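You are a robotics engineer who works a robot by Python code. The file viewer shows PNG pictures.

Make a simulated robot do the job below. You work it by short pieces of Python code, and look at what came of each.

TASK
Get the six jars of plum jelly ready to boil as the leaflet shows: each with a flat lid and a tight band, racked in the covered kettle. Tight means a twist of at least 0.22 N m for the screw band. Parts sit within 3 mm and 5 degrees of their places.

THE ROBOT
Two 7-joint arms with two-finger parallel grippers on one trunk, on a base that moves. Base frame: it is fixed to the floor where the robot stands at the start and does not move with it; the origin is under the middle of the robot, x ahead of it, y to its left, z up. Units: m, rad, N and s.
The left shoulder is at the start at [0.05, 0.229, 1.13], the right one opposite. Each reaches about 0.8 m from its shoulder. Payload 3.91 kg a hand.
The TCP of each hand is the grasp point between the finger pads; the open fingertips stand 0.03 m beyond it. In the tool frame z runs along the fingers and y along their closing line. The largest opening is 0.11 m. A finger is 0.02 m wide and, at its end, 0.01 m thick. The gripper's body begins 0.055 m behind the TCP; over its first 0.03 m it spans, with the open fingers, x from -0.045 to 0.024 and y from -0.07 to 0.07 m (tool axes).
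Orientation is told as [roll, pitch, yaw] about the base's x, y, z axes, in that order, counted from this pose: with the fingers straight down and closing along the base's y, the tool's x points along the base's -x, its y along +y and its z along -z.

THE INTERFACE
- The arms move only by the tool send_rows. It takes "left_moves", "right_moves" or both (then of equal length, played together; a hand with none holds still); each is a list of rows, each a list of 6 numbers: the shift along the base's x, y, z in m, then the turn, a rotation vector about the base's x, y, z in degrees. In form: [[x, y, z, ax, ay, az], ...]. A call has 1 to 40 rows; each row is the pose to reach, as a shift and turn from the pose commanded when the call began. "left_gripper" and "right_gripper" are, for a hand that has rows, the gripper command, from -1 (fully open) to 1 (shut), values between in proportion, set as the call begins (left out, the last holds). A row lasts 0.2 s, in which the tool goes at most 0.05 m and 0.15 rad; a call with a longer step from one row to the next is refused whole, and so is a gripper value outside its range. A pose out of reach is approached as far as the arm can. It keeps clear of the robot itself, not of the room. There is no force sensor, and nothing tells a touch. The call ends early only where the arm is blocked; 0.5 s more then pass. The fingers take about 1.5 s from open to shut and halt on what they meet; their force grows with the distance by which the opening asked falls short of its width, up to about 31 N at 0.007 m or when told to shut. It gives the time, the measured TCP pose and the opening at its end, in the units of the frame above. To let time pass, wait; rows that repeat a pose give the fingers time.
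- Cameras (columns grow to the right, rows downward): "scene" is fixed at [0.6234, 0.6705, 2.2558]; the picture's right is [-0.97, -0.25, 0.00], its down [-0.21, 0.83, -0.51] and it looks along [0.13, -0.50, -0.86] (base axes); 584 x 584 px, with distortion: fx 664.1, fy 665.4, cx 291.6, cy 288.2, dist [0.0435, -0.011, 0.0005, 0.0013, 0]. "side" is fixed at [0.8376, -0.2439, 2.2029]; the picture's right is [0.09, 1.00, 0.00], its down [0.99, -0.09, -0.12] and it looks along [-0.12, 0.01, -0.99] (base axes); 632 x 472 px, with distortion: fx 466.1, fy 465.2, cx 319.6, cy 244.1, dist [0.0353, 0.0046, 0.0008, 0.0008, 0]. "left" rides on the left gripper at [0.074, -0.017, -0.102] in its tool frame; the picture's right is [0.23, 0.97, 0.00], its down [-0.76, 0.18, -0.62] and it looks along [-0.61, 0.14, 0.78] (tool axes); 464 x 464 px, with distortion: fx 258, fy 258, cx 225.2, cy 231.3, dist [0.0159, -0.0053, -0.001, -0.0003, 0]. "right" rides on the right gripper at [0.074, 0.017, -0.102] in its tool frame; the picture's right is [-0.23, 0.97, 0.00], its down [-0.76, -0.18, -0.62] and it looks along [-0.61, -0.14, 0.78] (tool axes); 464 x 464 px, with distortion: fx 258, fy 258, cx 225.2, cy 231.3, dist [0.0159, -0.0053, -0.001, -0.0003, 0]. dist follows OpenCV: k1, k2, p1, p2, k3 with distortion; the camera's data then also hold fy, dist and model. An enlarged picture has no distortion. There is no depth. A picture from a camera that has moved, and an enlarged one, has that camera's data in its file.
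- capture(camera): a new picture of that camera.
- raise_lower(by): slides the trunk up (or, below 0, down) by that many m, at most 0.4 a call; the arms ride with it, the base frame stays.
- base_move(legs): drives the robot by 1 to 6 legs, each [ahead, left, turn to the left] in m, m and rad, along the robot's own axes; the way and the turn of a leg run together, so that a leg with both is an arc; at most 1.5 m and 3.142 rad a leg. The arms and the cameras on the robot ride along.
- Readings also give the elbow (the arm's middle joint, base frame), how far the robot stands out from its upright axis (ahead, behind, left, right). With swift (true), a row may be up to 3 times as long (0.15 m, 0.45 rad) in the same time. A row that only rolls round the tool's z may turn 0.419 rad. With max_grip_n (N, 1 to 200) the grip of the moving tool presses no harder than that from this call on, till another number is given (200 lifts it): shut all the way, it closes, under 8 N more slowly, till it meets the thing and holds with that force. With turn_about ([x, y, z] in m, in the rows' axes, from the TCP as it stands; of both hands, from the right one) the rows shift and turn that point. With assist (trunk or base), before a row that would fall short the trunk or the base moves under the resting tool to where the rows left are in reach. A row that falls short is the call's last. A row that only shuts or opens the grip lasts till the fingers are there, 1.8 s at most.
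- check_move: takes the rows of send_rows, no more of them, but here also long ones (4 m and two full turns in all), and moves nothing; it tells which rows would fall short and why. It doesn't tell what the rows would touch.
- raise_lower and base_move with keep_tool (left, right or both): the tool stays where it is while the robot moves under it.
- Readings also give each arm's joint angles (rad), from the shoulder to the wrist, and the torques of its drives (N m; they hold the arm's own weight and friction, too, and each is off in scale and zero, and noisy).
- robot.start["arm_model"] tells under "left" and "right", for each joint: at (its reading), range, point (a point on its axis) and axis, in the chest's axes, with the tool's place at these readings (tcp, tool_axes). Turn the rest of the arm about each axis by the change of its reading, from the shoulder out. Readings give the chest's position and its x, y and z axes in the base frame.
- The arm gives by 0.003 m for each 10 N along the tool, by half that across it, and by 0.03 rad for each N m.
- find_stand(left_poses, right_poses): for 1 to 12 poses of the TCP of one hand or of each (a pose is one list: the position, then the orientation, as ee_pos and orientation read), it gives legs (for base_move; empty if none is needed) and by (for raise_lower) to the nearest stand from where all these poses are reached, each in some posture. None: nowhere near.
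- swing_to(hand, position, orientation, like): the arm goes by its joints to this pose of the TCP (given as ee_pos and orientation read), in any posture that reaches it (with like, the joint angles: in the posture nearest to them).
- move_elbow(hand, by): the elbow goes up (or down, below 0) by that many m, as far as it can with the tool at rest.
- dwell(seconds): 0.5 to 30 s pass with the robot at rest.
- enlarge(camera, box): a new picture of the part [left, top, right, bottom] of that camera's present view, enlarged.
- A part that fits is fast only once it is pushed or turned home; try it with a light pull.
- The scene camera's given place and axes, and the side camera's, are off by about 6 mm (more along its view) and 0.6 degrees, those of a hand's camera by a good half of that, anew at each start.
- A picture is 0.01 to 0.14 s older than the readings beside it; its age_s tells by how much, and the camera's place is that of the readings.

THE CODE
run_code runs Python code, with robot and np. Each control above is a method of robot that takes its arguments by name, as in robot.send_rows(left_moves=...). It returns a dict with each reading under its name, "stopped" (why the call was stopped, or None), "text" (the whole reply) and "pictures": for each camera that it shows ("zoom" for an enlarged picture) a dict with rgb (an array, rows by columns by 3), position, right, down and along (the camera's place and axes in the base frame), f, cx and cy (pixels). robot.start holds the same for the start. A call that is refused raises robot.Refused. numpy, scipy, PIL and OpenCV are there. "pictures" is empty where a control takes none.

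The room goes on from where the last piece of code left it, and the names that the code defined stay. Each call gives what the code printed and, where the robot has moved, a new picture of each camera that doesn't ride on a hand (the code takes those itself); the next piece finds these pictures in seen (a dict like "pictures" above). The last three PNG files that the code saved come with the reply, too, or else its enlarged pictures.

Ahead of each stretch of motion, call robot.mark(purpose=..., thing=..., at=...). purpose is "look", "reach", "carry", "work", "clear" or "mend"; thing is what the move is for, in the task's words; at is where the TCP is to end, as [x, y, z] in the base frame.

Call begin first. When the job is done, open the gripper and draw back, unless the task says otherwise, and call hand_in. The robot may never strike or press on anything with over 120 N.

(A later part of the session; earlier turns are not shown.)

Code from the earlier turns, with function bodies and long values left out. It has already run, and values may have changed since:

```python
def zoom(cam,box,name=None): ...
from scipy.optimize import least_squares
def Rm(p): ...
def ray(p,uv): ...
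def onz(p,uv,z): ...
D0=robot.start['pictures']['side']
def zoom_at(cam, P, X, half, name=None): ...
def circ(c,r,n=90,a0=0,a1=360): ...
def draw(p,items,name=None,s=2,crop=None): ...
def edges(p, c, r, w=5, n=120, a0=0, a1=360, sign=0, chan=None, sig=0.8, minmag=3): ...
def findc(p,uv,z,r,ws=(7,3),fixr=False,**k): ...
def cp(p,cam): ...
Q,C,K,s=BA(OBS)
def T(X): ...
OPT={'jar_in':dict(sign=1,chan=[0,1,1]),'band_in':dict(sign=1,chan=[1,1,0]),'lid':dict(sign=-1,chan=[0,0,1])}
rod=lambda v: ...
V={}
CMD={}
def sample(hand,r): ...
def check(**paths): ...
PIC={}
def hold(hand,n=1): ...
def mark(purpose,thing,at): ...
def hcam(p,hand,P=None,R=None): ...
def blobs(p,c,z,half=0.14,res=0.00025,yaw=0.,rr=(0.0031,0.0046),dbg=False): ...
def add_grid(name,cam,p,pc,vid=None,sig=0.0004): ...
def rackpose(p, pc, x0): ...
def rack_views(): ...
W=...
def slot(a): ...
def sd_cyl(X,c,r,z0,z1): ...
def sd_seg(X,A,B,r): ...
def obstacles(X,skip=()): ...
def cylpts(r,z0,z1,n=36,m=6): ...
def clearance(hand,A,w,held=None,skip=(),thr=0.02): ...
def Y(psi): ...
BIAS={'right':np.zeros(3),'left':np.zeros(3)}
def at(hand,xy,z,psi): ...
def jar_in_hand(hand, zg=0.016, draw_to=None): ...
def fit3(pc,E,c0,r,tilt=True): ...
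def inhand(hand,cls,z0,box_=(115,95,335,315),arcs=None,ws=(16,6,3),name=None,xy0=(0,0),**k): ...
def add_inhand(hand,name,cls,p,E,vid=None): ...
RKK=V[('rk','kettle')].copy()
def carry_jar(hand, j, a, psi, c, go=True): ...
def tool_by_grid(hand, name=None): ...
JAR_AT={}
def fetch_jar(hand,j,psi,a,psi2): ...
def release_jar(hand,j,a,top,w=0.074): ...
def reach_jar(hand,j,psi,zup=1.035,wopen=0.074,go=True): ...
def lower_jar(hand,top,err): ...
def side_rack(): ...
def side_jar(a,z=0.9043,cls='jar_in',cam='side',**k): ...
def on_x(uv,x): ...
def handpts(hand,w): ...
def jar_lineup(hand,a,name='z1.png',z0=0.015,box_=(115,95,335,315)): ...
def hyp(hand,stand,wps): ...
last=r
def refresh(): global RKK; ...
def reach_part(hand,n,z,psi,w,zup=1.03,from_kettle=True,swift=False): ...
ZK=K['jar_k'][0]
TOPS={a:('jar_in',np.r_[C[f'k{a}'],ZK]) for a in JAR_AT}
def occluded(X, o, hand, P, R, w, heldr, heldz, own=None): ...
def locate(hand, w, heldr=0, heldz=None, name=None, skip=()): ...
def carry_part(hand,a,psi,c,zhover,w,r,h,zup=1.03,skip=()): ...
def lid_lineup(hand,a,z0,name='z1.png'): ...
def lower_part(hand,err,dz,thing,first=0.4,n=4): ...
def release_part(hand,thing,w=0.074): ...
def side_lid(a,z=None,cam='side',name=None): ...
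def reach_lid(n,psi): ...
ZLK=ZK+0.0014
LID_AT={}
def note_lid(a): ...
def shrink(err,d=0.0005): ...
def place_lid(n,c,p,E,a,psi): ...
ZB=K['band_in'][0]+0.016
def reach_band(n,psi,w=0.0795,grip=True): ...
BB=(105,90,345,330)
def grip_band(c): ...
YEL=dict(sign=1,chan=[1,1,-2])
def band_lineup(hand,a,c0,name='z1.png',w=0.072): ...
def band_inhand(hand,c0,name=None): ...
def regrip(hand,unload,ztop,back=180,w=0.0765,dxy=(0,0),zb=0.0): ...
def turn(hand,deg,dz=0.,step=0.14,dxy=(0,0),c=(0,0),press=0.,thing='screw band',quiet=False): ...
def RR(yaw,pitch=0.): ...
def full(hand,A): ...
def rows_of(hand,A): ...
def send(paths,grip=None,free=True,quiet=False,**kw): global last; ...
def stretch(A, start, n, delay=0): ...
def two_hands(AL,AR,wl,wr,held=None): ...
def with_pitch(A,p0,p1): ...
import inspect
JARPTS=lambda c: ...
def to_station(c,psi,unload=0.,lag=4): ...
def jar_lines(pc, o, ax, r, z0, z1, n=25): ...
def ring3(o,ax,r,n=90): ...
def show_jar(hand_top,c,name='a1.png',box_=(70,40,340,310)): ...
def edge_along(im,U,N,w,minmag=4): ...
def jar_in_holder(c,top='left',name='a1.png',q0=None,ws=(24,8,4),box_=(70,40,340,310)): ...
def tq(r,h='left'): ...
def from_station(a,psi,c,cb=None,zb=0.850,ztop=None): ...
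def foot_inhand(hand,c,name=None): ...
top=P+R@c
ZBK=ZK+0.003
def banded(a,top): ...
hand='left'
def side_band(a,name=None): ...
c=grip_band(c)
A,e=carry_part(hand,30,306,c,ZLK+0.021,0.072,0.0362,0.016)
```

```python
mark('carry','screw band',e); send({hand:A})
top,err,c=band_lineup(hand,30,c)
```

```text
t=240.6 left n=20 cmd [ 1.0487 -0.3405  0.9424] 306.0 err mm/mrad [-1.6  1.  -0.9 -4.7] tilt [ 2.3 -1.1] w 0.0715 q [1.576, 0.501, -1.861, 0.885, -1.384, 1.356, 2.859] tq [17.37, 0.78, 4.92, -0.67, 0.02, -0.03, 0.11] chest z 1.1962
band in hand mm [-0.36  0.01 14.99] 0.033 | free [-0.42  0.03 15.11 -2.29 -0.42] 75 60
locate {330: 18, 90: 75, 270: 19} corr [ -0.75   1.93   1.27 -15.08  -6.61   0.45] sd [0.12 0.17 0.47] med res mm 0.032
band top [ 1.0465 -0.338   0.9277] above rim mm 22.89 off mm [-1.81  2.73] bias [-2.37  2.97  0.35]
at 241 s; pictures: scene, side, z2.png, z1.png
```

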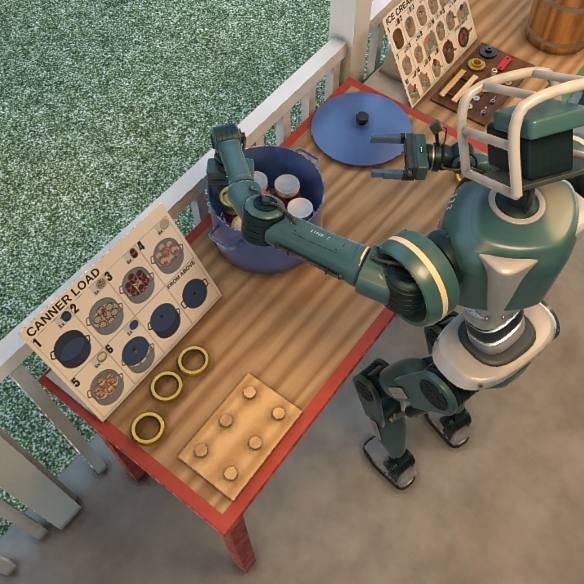

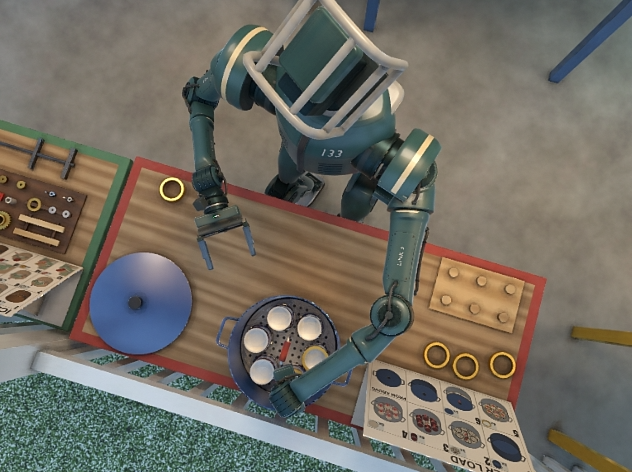

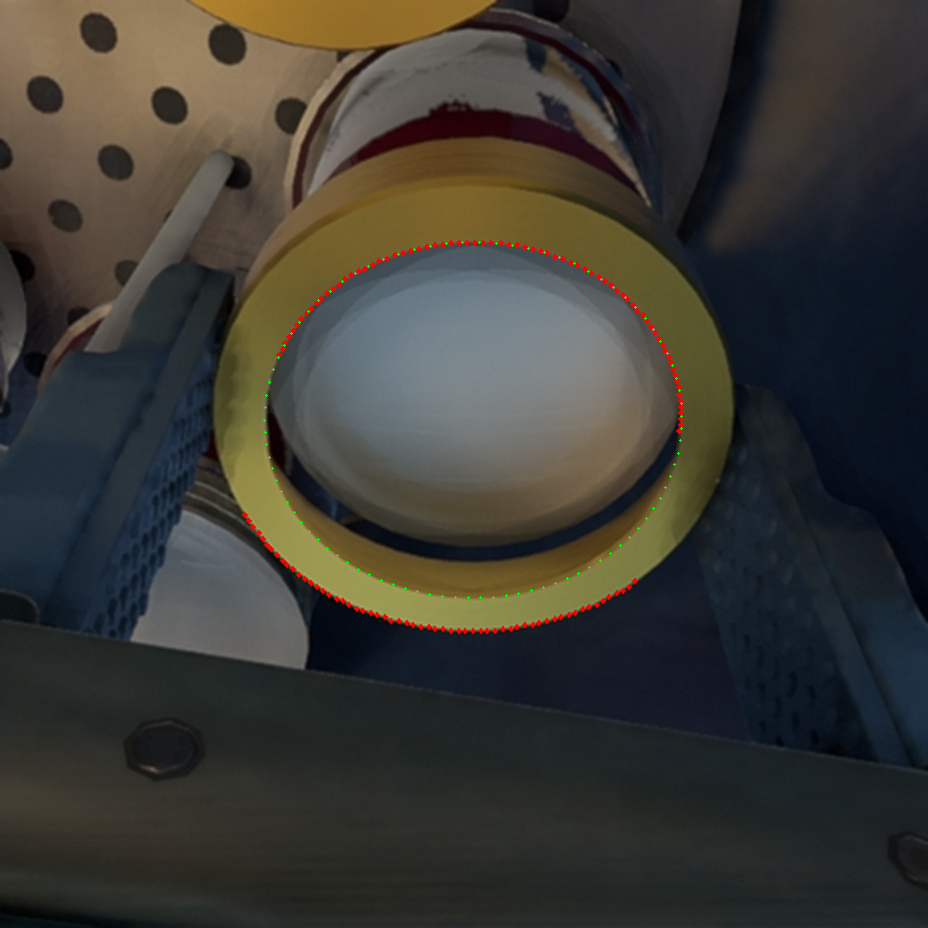

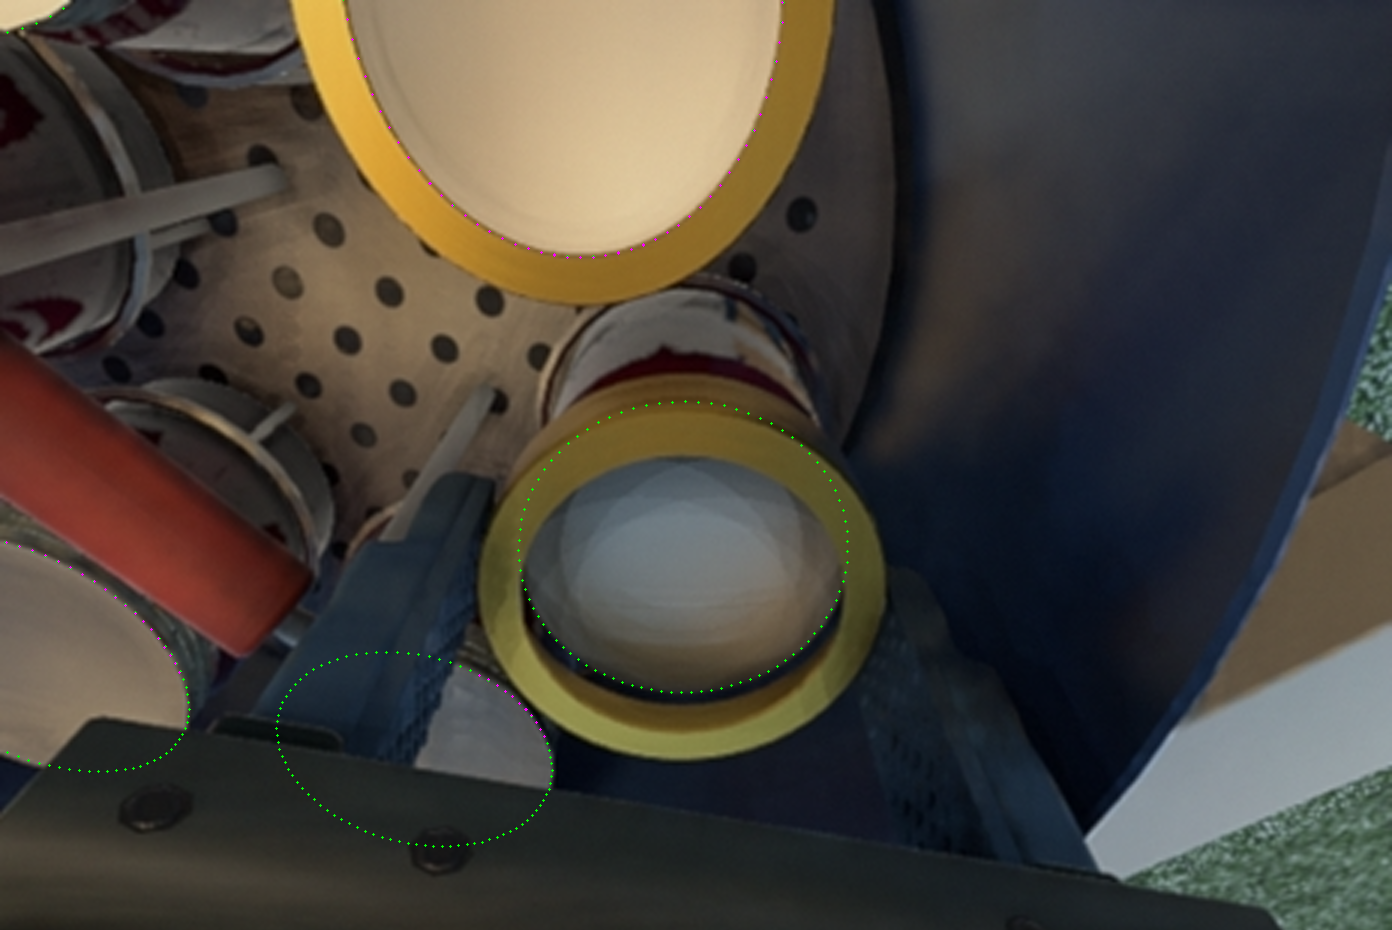

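```python
def locate2(hand,w,heldr=0,heldz=None,name=None,skip=(),target=None):
    P0,R0_,_=PIC[hand]; pics=[zoom(hand,b) for b in ([0,0,240,240],[224,0,464,240],[100,60,350,310])]; pg=zoom(hand,[40,0,420,300])
    keys=[a for a in TOPS if a not in skip]; q=np.zeros(6+2*len(keys)); c_,s_=np.cos(RKK[3]),np.sin(RKK[3]); B=np.array([[c_,s_],[-s_,c_]]); g_=V['grid'][0]
    sig=np.r_[[0.001]*3,[0.0015]*3,np.repeat([TSIG.get(a,0.0002) for a in keys],2)]
    for wpx in (9,4,2.5):
        P,R=P0+q[:3],rod(q[3:6])@R0_; obs=[]
        pc=hcam(pg,hand,P,R); X,U=blobs(pc,RKK,RKK[2]); G=np.zeros((0,3))
        if len(X):
            loc=(X[:,:2]-RKK[:2])@B.T/g_; ij=np.round(loc); ok=np.abs(loc-ij).max(1)<(0.2 if wpx>5 else 0.06); G=np.c_[RKK[:2]+g_*ij[ok]@B,np.full(ok.sum(),RKK[2])]; U=U[ok]
        vg=ray(pg,U)@Rm(pg).T if len(G) else None
        for p in pics:
            pc=hcam(p,hand,P,R); o=pc['position']
            for k,a in enumerate(keys):
                cls,c=TOPS[a]; c=c+np.r_[q[6+2*k:8+2*k],0]; r=K[cls][1]; E=edges(pc,c,r,w=wpx,n=90,minmag=6,**OPT[cls])
                if len(E)<3: continue
                X=np.atleast_2d(onz(pc,E,c[2])); ok=~occluded(X,o,hand,P,R,w,heldr if a!=target else 0,heldz if a!=target else None,own=JAR_AT[a]); z=np.full(len(X),c[2])
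                if a==target:   # seen through the band
                    ct=P+R@np.r_[heldz[0],heldz[1]]
                    for zz,rr in ((ct[2],0.0275),(ct[2]-0.016,0.0335)): ok&=np.linalg.norm(np.atleast_2d(onz(pc,E,zz))[:,:2]-ct[:2],axis=1)<rr
                if cls=='band_k': z[np.sum((X[:,:2]-c[:2])*(X[:,:2]-o[:2]),1)>0]=ZLK
                if ok.sum()>=4: obs.append((k,a,TOPS[a][1],r,z[ok],ray(p,E[ok])@Rm(p).T))
        def f(q):
            pc=hcam(pg,hand,P0+q[:3],rod(q[3:6])@R0_); o=pc['position']; M=Rm(pc); out=[]
            for k,a,c,r,z,v in obs:
                w_=v@M; X=o[:2]+w_[:,:2]*((z-o[2])/w_[:,2])[:,None]; out.append((np.linalg.norm(X-c[:2]-q[6+2*k:8+2*k],axis=1)-r)/0.0004)
            if len(G): w_=vg@M; out.append(((o[:2]+w_[:,:2]*((RKK[2]-o[2])/w_[:,2])[:,None]-G[:,:2])/0.0004).ravel())
            e=np.concatenate(out); s0=2.5 if wpx>5 else 0.8; return np.r_[q/sig,np.sign(e)*s0*np.sqrt(np.log1p((e/s0)**2))]
        s2=least_squares(f,q,x_scale=.001); q=s2.x
    cnt={}
    for ob in obs: cnt[ob[1]]=cnt.get(ob[1],0)+len(ob[4])
    offs={a:q[6+2*k:8+2*k] for k,a in enumerate(keys) if a in cnt}; sd=np.sqrt(np.diag(np.linalg.inv(s2.jac.T@s2.jac)))
    print('locate',cnt,'holes',len(G),'corr',np.round(q[:6]*1000,2),'sd',np.round(sd[:3]*1000,2),'res',round(np.median(np.abs(s2.fun[len(q):]))*0.4,3),{a:np.round(v*1000,2).tolist() for a,v in offs.items()})
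    P,R=P0+q[:3],rod(q[3:6])@R0_
    if name:
        p=zoom(hand,[0,0,464,464]); pc=hcam(p,hand,P,R); o=pc['position']; M=Rm(pc); its=[np.vstack([circ(c+np.r_[offs.get(a,[0,0]),0],K[cls][1]) for a,(cls,c) in TOPS.items()])]
        its.append(np.vstack([o+(v@M)*((z-o[2])/(v@M)[:,2])[:,None] for k,a,c,r,z,v in obs]+[G])); draw(pc,its,name,s=3,crop=(0,0,464,310))
    return P,R,offs
TSIG={90:0.001}
P,R,offs=locate2(hand,0.072,0.0364,[c[:2],c[2],c[2]+0.008,c[2]+0.016],'z1.png',target=30); top=P+R@c; print(top,(top[2]-ZK)*1000,(top[:2]-C['k30'])*1000,(top[:2]-LID_AT[30][:2]-offs.get(30,0))*1000)
```

```text
locate {330: 20, 30: 41, 90: 68, 270: 19, 150: 4} holes 10 corr [-0.74  0.49  0.54 -1.    0.45 -0.36] sd [0.17 0.21 0.21] res 0.055 {330: [-0.01, 0.03], 30: [-0.13, -0.01], 90: [-0.21, -1.38], 270: [0.02, -0.01], 150: [0.06, -0.07]}
[ 1.0464 -0.3393  0.927 ] 22.152959630340696 [-2.1195  1.657 ] [-1.5649  1.3542]
at 241 s; pictures: z1.png
```

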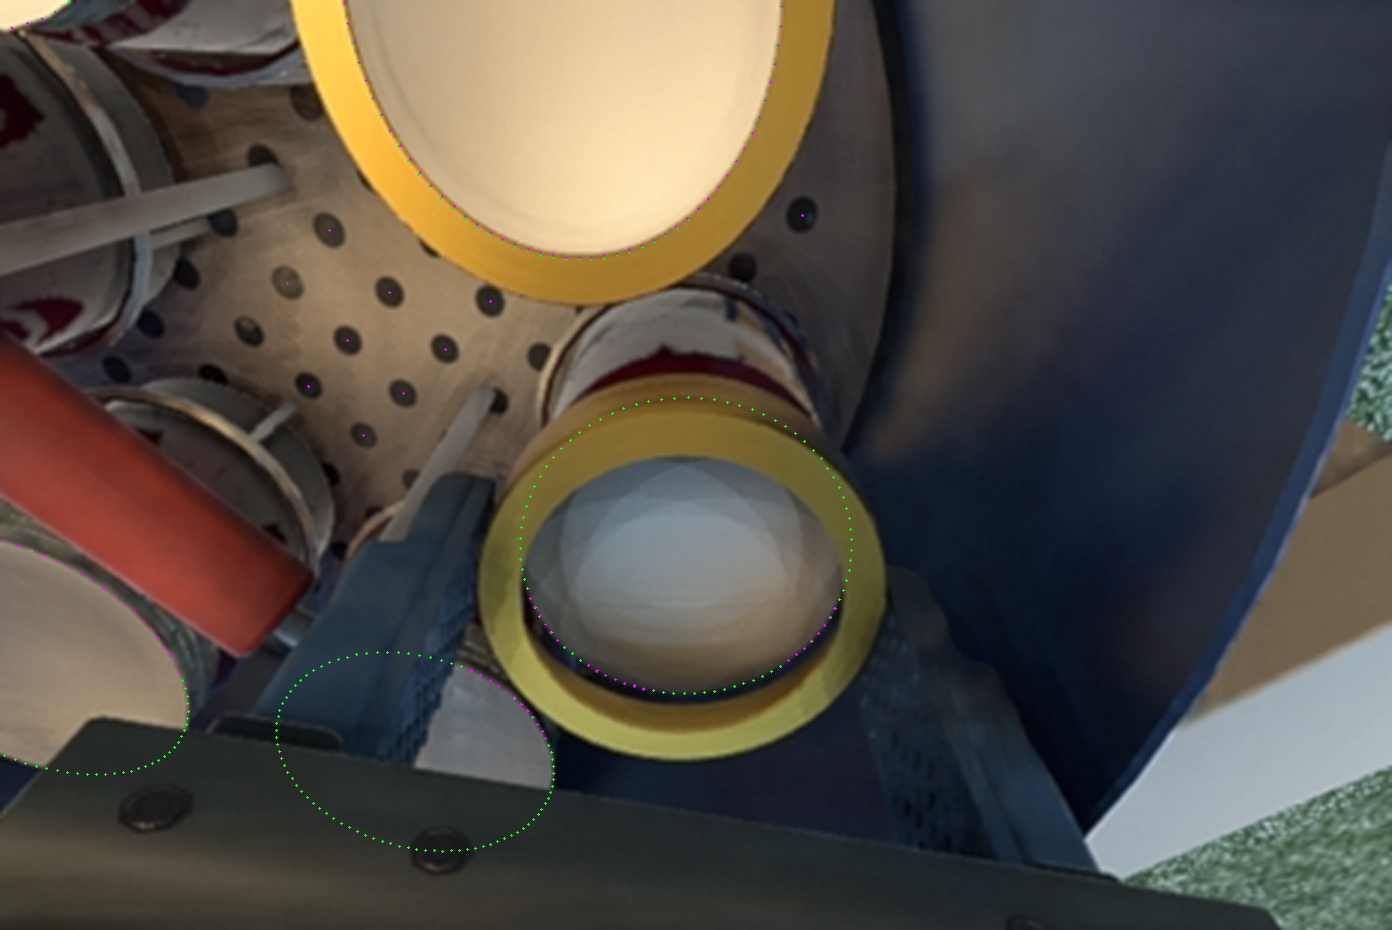

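```python
TOPS[90]=('band_k',np.r_[0.9960,-0.2729,ZBK]); W['jars']['jar0'][:2]=TOPS[90][1][:2]; C['k90']=TOPS[90][1][:2].copy(); TSIG[90]=0.0005
def band_lineup(hand,a,c0,name='z1.png',w=0.072,through=True):
    xt,c=band_inhand(hand,c0)
    P,R,offs=locate2(hand,w,0.0364,[c[:2],c[2],c[2]+0.008,c[2]+0.016],name,target=a if through else None,skip=() if through else (a,)); top=P+R@c
    err=top[:2]-(C[f'k{a}']+LID_AT[a][:2])/2-offs.get(a,0)
    print('band top',top,'above rim mm',round((top[2]-ZK)*1000,2),'off mm',np.round(err*1000,2),'bias',np.round((P-CMD[hand][:3])*1000,2)); return top,err,c
err=top[:2]-(C['k30']+LID_AT[30][:2])/2-offs[30]
lower_part(hand,shrink(err,0.0003),-(top[2]-ZLK-0.0175),'screw band',first=0.6,n=3)
top,err,c=band_lineup(hand,30,c)
```

```text
t=241.4 left n=3 cmd [ 1.0502 -0.3418  0.9391] 306.0 err mm/mrad [-0.5  0.5 -0.2  2.9] tilt [2.6 1. ] w 0.0715 q [1.567, 0.485, -1.857, 0.852, -1.381, 1.356, 2.85] tq [17.61, 0.33, 4.66, -0.89, 0.04, -0.07, 0.08] chest z 1.1962
band in hand mm [-0.37  0.02 14.99] 0.033 | free [-0.4   0.03 15.06 -1.38 -1.16] 75 60
locate {330: 17, 30: 49, 90: 58, 270: 19} holes 10 corr [-0.8   0.48  0.27 -0.59  0.28 -0.33] sd [0.16 0.22 0.23] res 0.049 {330: [-0.01, 0.04], 30: [-0.1, 0.03], 90: [0.03, -0.48], 270: [0.03, -0.03]}
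band top [ 1.0491 -0.3411  0.9242] above rim mm 19.33 off mm [ 0.81 -0.4 ] bias [-1.26  0.97  0.06]
at 241 s; pictures: scene, side, z1.png
```

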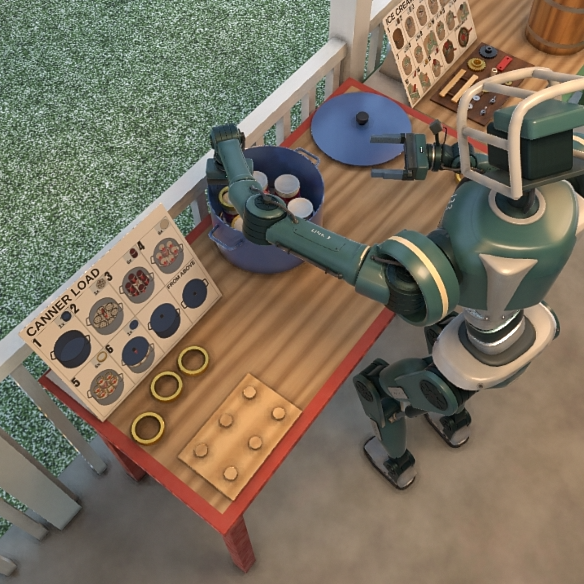

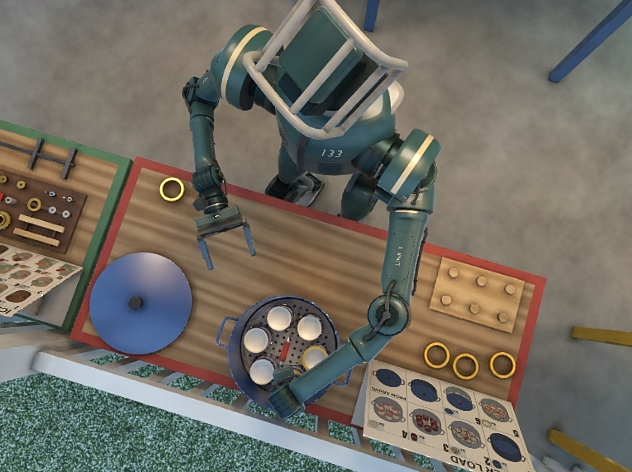

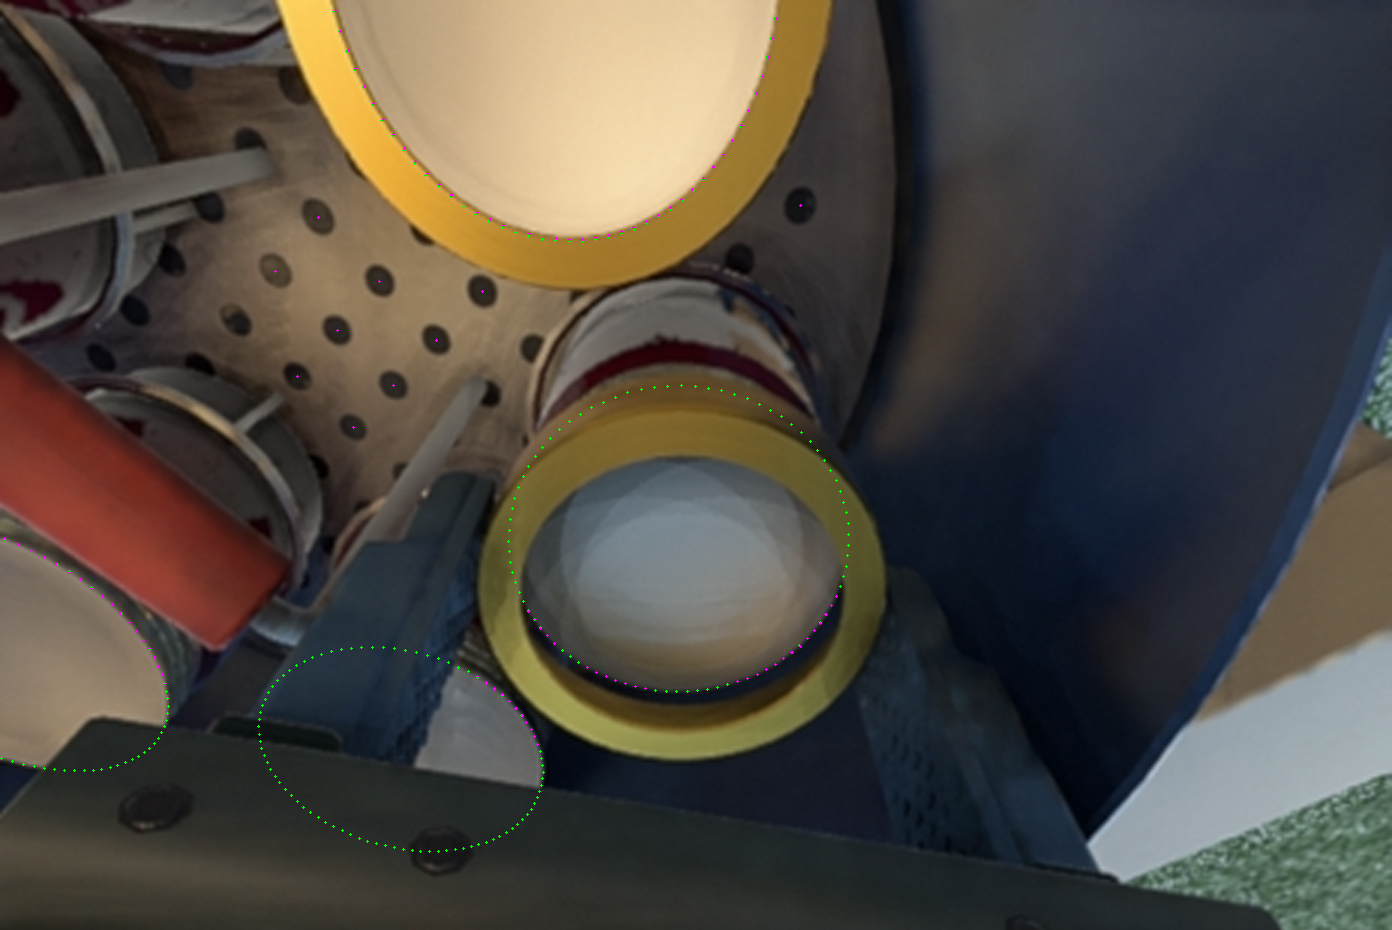

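```python
lower_part(hand,shrink(err,0.0005),-(top[2]-ZK-0.0087)-0.0015,'screw band',first=0.3,n=4)
top,err,c=band_lineup(hand,30,c,through=False)
```

```text
t=242.4 left n=4 cmd [ 1.0499 -0.3416  0.927 ] 306.0 err mm/mrad [-0.5  0.1  0.5  1.3] tilt [0.2 0. ] w 0.0715 q [1.546, 0.476, -1.859, 0.836, -1.384, 1.337, 2.843] tq [16.19, 0.93, 4.38, -0.28, 0.0, -0.04, 0.08] chest z 1.1962
band in hand mm [-0.21 -0.   14.95] 0.039 | free [-0.2   0.01 14.93 -0.17 -2.34] 75 60
locate {90: 47, 330: 6} holes 10 corr [-0.6   0.24  0.16 -0.42  0.04 -0.04] sd [0.22 0.3  0.42] res 0.051 {330: [0.02, 0.08], 90: [-0.04, -0.46]}
band top [ 1.0489 -0.3415  0.9127] above rim mm 7.81 off mm [ 0.52 -0.74] bias [-1.06  0.31  0.63]
at 242 s; pictures: scene, side, z1.png
```

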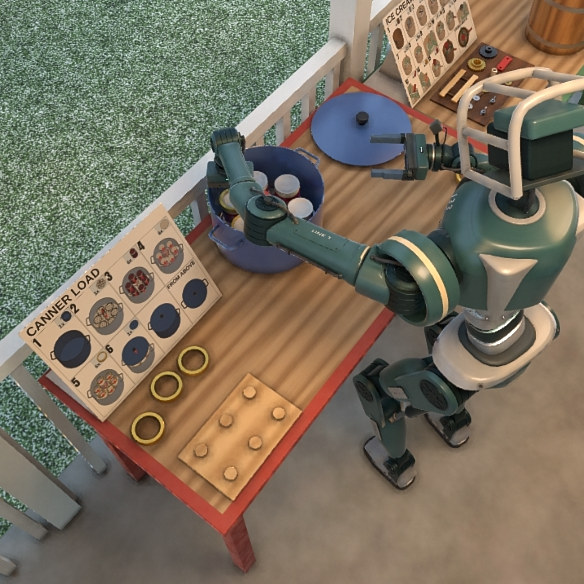

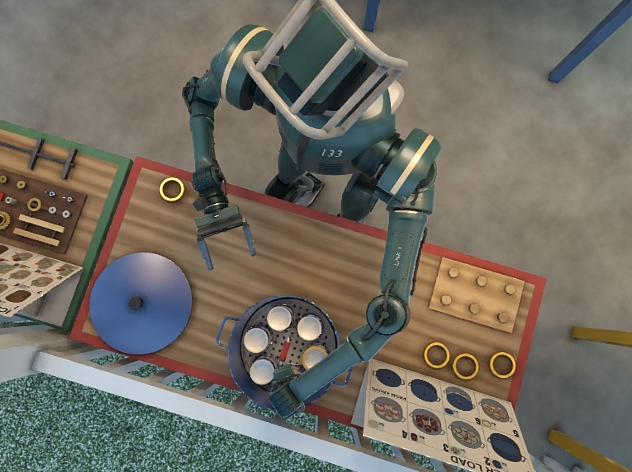

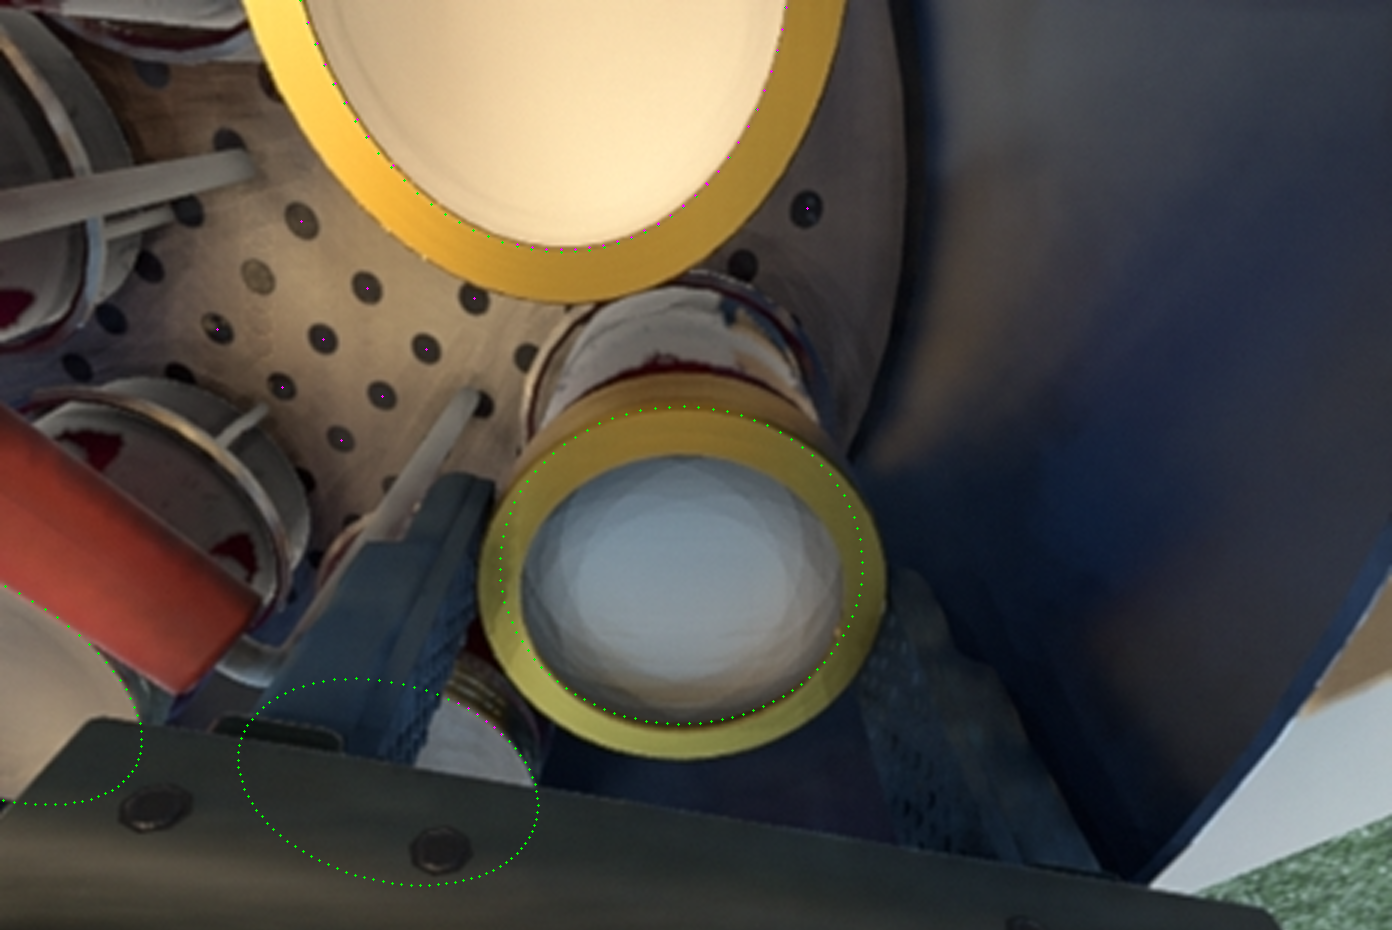

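```python
r=turn(hand,322,dz=-0.0043,c=c,press=0.003,step=0.147,dxy=-0.5*err); print(tq(r))
top,err,c=band_lineup(hand,30,c,through=False)
```

```text
t=250.8 left n=40 cmd [ 1.0495 -0.3413  0.9197] -16.0 err mm/mrad [-1.1 -0.9  3.4  5.7] tilt [-1.4 -0.3] w 0.0715 q [1.482, 0.487, -1.721, 0.836, -1.499, 1.375, -2.768] tq [13.71, 1.28, 2.95, 0.27, 0.1, 0.17, 0.09] chest z 1.1973
(0.027999999999999997, np.float64(0.0059013051419849905))
band in hand mm [-0.16  0.01 14.99] 0.03 | free [-0.11 -0.01 14.88  2.06  0.84] 75 60
locate {330: 38, 90: 38} holes 12 corr [-0.47  0.67  0.56 -0.38  0.24  0.46] sd [0.16 0.21 0.28] res 0.043 {330: [-0.05, 0.03], 90: [0.31, -0.15]}
band top [ 1.048  -0.3417  0.9087] above rim mm 3.82 off mm [-0.33 -0.92] bias [-1.61 -0.26  3.97]
at 251 s; pictures: scene, side, z1.png
```

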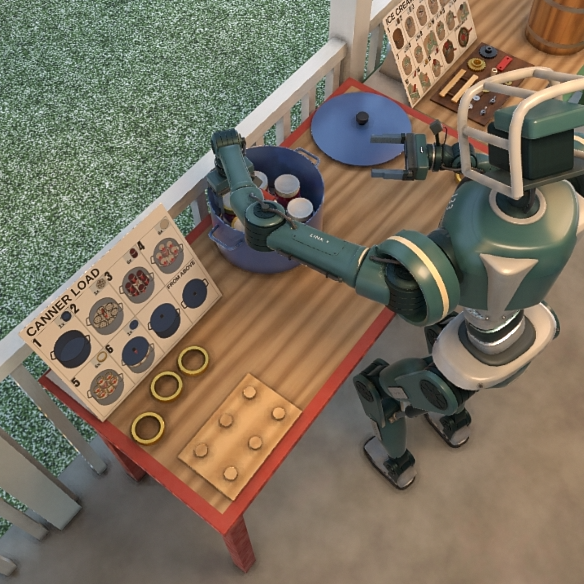

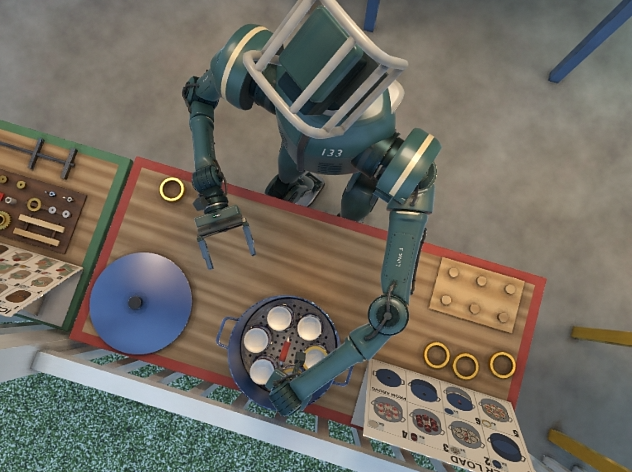

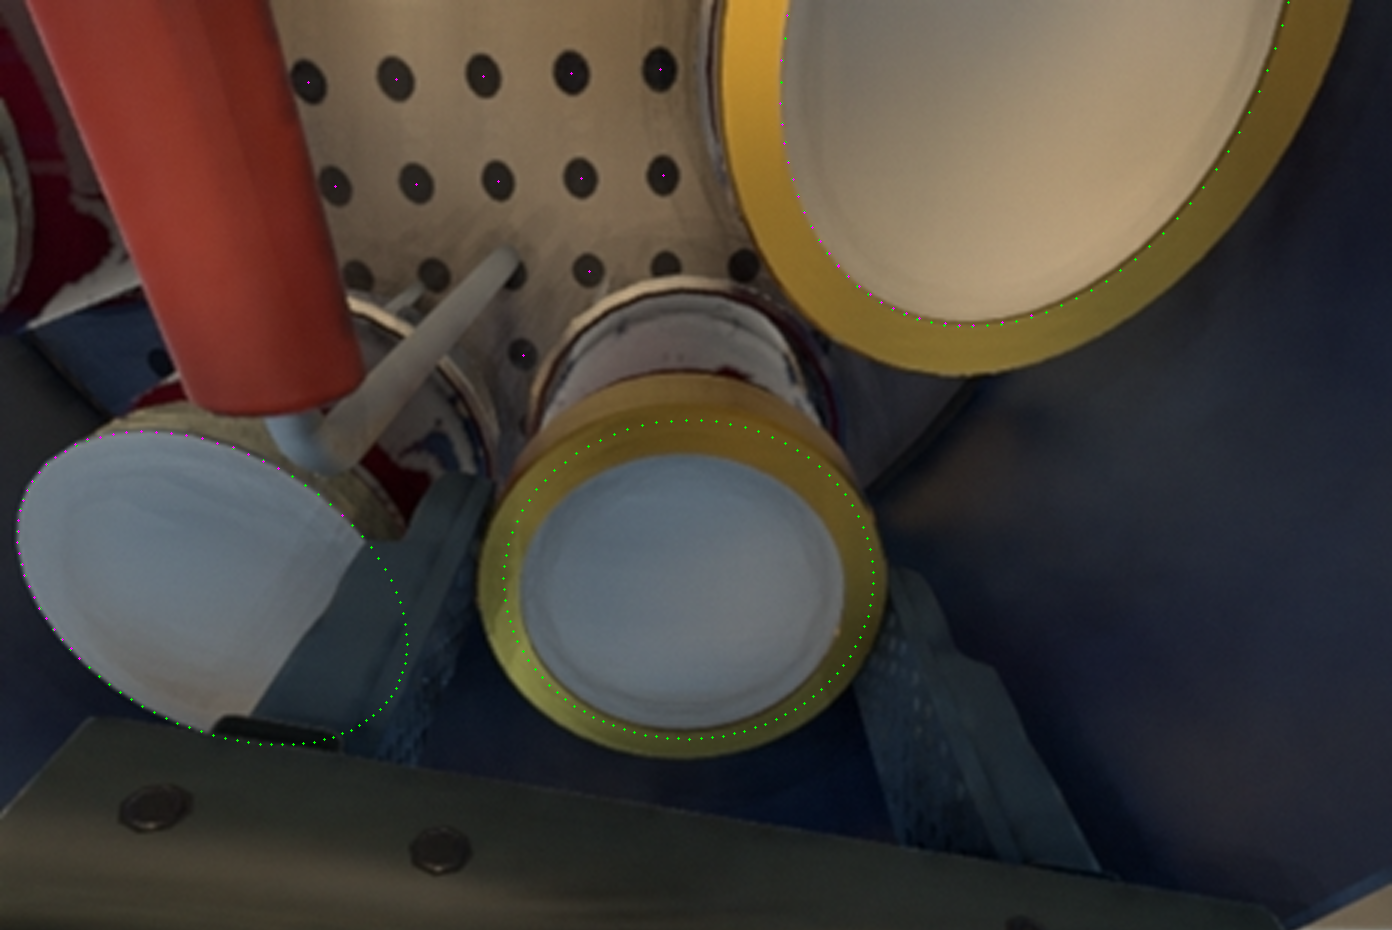

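```python
s0=CMD[hand].copy(); f=np.linspace(0,1,4)[1:]; A=np.array([s0+[0,0,0.017*(3*t*t-2*t**3),0] for t in f])
mark('carry','jar of plum jelly',A[-1]); r=send({hand:A},free=False); xt,c=band_inhand(hand,c)
JAR_OUT=W['jars'].pop(JAR_AT[30]); zoom('left',list(BB),'a1.png')
AL,AR_,e=to_station(c,125); print(len(AL),len(AR_)); print(two_hands(AL,AR_,0.072,0.10,('left',JARPTS(c)))); print(clearance('left',AL,0.072,JARPTS(c))); print(check(left=AL,right=AR_))
```

```text
t=251.9 left n=3 cmd [ 1.0495 -0.3413  0.9367] -16.0 err mm/mrad [ 0.9  0.4 -1.   5.5] tilt [-0.4  1.6] w 0.0715 q [1.503, 0.499, -1.716, 0.855, -1.497, 1.398, -2.763] tq [21.25, 0.39, 5.73, 0.07, 0.14, 0.1, -0.01] chest z 1.1971
band in hand mm [-0.15  0.01 14.97] 0.029 | free [-0.12 -0.01 14.9   1.43  1.69] 75 60
21 26
[0.0187 0.0231 0.016 ]
{('hand', 'kettle'): (0.009, 0.937), ('hand', 'rack handle'): (0.0152, 0.945), ('hand', 'jar4'): (0.0054, 0.937), ('held', 'kettle'): (0.0179, 0.978), ('held', 'jar4'): (0.0166, 0.937), ('held', 'jar0'): (0.0147, 0.94), ('held', 'rack handle'): (0.02, 0.967)}
every row is in reach
at 252 s; pictures: scene, side, a1.png
```

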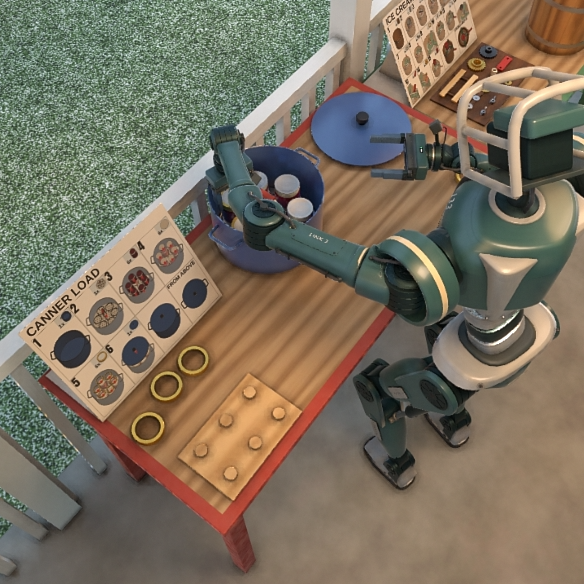

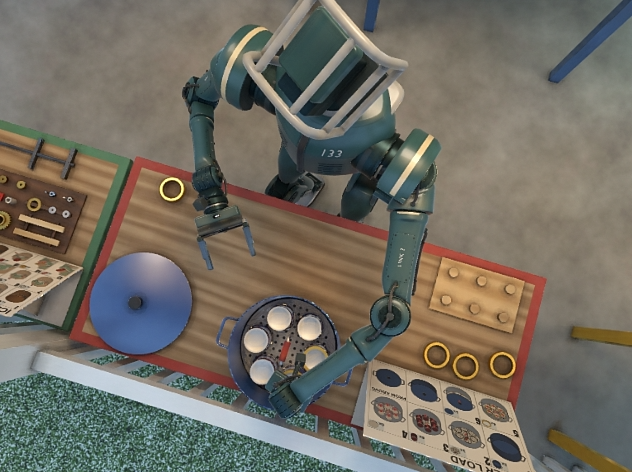

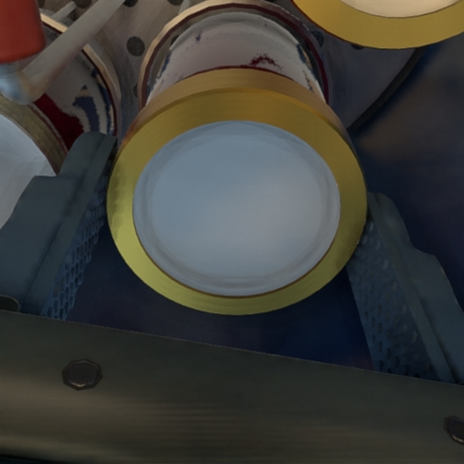

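```python
BIAS['right']=np.array([0.0003,-0.001,0]); AL,AR_,e=to_station(c,125)
mark('carry','jar of plum jelly',e); r=send({'left':AL,'right':AR_})
xt,c=band_inhand('left',c); m,q=jar_in_holder(c,q0=np.array([0.002,0.001,0.002]))
```

```text
t=257.5 left n=26 cmd [ 0.9044 -0.3462  1.1065] 125.0 err mm/mrad [-0.7 -0.5 -0.9 -5. ] tilt [-0.8  2.6] w 0.0715 q [1.913, 0.625, -1.756, 1.51, -1.293, 1.606, 0.199] tq [16.97, -0.15, 7.73, -1.75, 0.03, -0.02, 0.14] chest z 1.1944
t=257.5 right n=26 cmd [ 0.9041 -0.3451  1.036 ] -145.0 err mm/mrad [ 0.4 -1.2 -1.4  3.5] tilt [ 1.3 -2.5] w 0.0996 q [0.438, -0.15, -0.716, 1.583, -2.658, 0.447, -0.262] tq [9.62, -7.71, 1.11, 5.48, 0.07, -1.05, 0.03] chest z 1.1944
band in hand mm [-0.16  0.09 15.09] 0.055 | free [-0.02 -0.02 14.8   5.35  6.73] 75 60
edges [0, 0, 0, 0, 0] corr mm/mrad [2. 1. 2. 0. 0.] med 0.0 | top [57.93  1.    1.13] axis [-1000.      0.9    -5.4]
jar at the holder's pads mm [0.   1.05 0.82]
at 257 s; pictures: scene, side, a1.png
```

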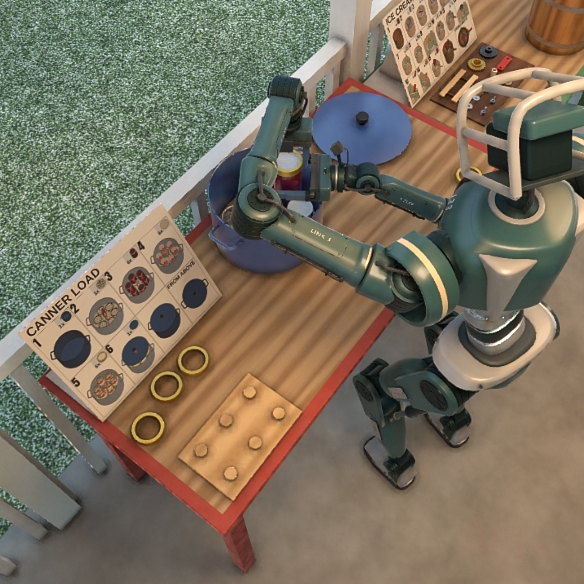

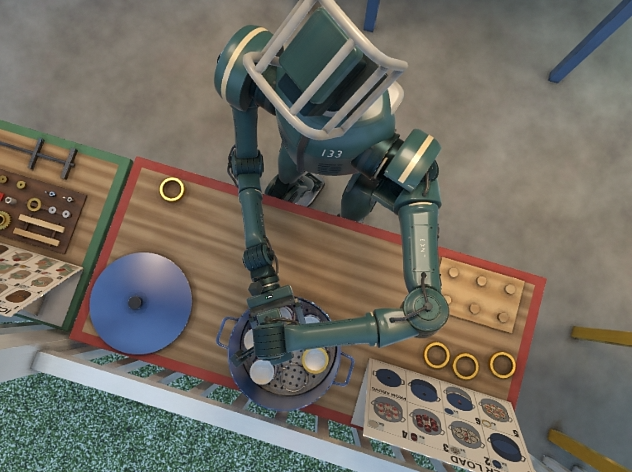

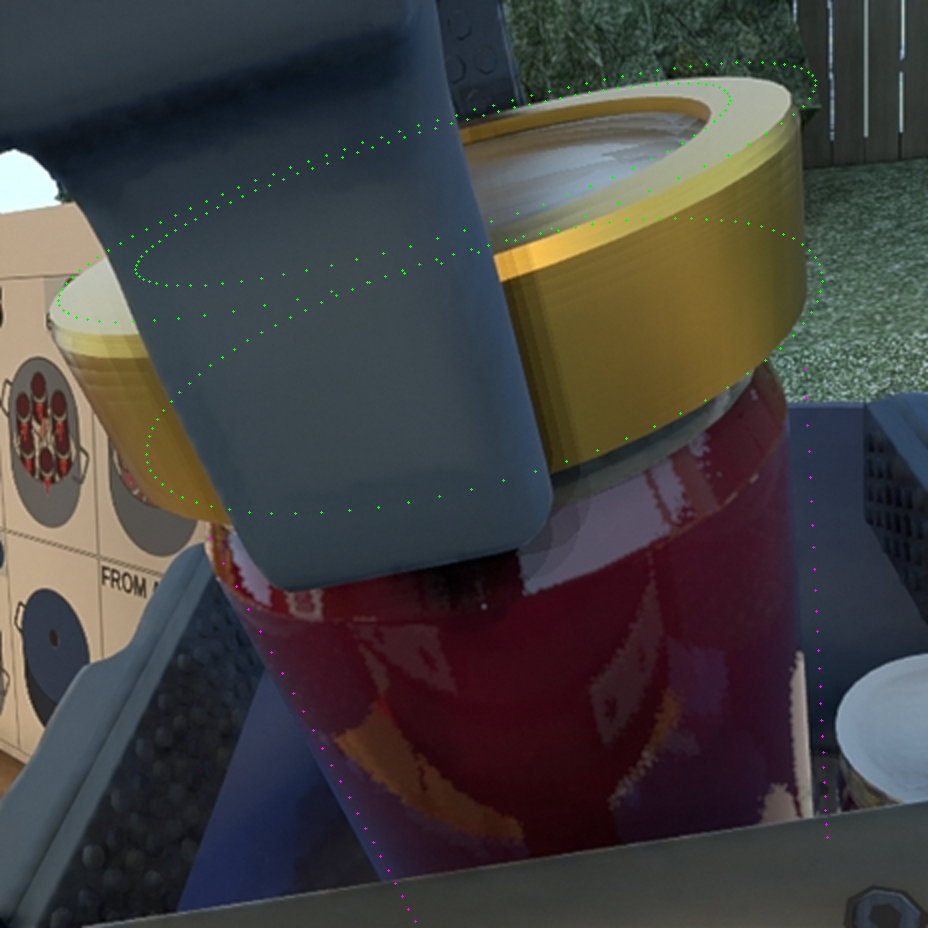

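```python
src=inspect.getsource(jar_in_holder).replace("<np.linalg.norm(o0-pc['position'])+0.005","<np.linalg.norm(o0-pc['position'])-0.002")
exec(src)
PL,RL=PIC['left'][:2]; PR,RR_=PIC['right'][:2]; print([np.round(RR_.T@(PL+RL@np.array([0,k*0.043,-0.014])-PR),3) for k in (-1,1)])
m,q=jar_in_holder(c,q0=np.array([0.002,0.000,0.002]))
```

```text
[array([0.085, 0.   , 0.042]), array([ 0.085, -0.   , -0.044])]
edges [0, 0, 0, 0, 0] corr mm/mrad [2. 0. 2. 0. 0.] med 0.0 | top [57.93 -0.    1.13] axis [-1000.      0.9    -5.4]
jar at the holder's pads mm [0.   0.05 0.82]
at 257 s; pictures: a1.png
```

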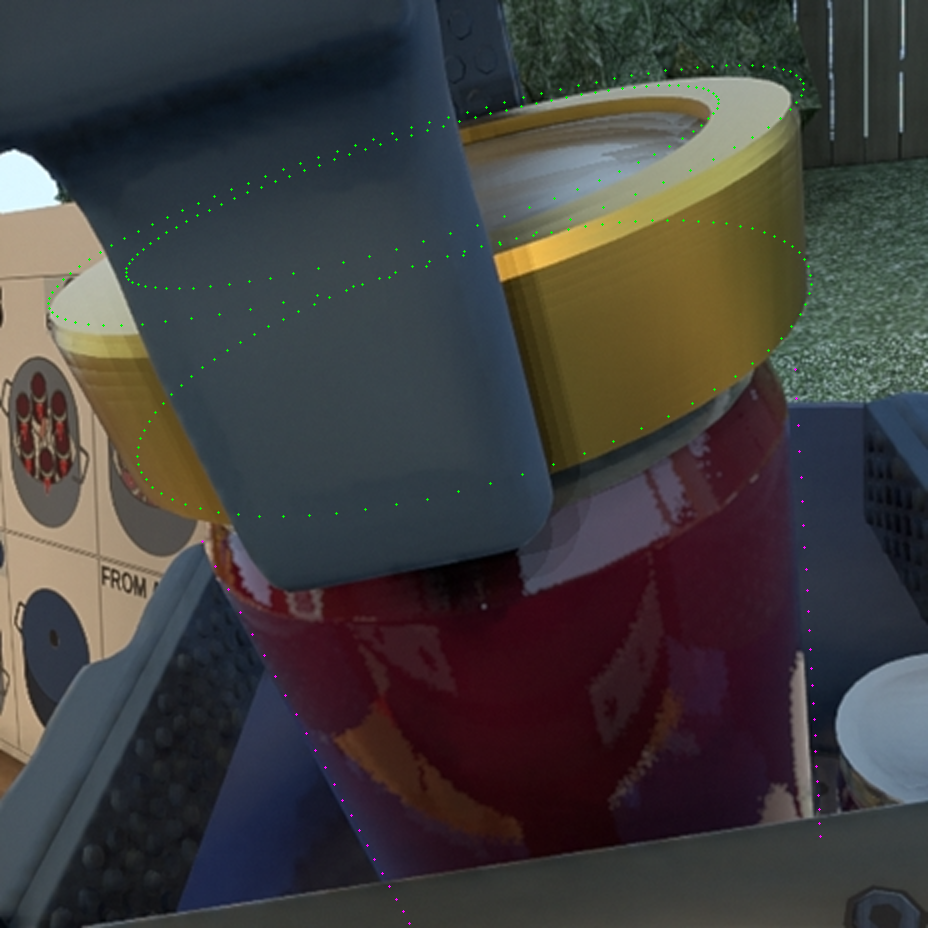

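```python
src=src.replace("box([-.012,.035,-.06]","box([-.012,.035,0.0]"); exec(src); JSRC=src
m,q=jar_in_holder(c,q0=np.array([0.002,0.000,0.002]),ws=(12,6,4))
```

```text
edges [14, 0, 21, 12, 16] corr mm/mrad [ 1.19 -0.4   2.52  0.23 11.35] med 0.18 | top [57.12 -0.4   1.66] axis [-1000.      1.2     5.9]
jar at the holder's pads mm [ 0.   -0.34  1.99]
at 257 s; pictures: a1.png
```

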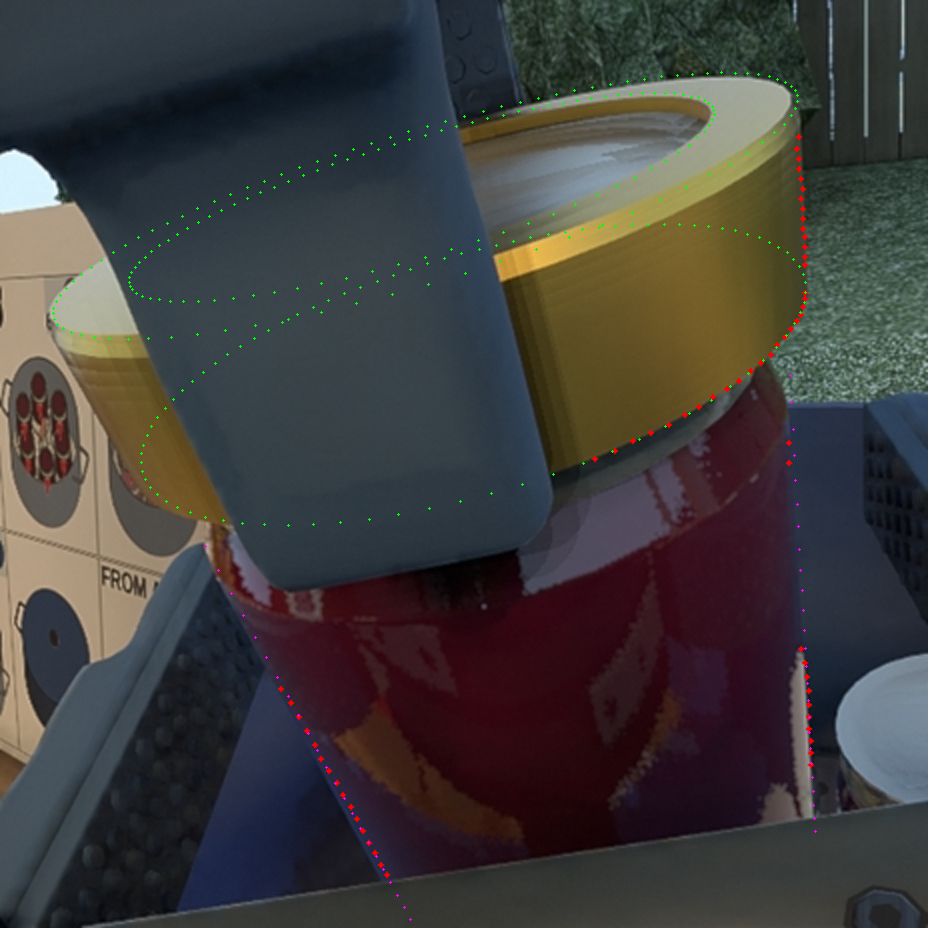

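```python
def hold_jar(h='right'):
    mark('work','jar of plum jelly',CMD[h]); r=send({h:hold(h)},grip={h:1},free=False,quiet=True,max_grip_n=200); print('holder',r[h+'_width']); assert 0.066<r[h+'_width']<0.070
def tighten(c,first=60,h='left'):
    tot=0; d=first
    while True:
        r=turn(h,d,dz=-0.0048*d/360,c=c,quiet=True,step=0.147); tot+=d; t_,ye=tq(r,h); est=0.6*t_+0.4*(ye-0.004)/0.026
        print(round(tot),'torque',round(t_,3),'yaw err mrad',round(ye*1000,1),'est',round(est,2),'q7',r[h+'_joint angles'][6],r['left_width'],r['right_width'])
        if t_>0.42 and est>0.40: return tot
        d=20 if est<0.12 else max(5,(0.55-est)/0.025)
        if abs(r[h+'_joint angles'][6])+np.radians(d)>2.8 or tot>165: raise RuntimeError('no room')
hold_jar(); tot=tighten(c)
xt,c=band_inhand('left',c); PIC['right']=sample('right',last); m,q=jar_in_holder(c,q0=q[:3],ws=(12,6,4))
```

```text
holder 0.0674
60 torque 1.018 yaw err mrad 30.2 est 1.01 q7 -0.796 0.0708 0.0674
band in hand mm [ 1.95 -0.02 16.52] 0.07 | free [ 2.27 -0.07 15.81 11.72 -4.44] 75 60
edges [14, 0, 44, 9, 19] corr mm/mrad [ 1.41 -0.98  0.31 10.35 20.94] med 0.32 | top [57.08  0.07  0.74] axis [-999.7    5.4   25. ]
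jar at the holder's pads mm [0.   0.38 2.17]
at 261 s; pictures: scene, side, a1.png
```

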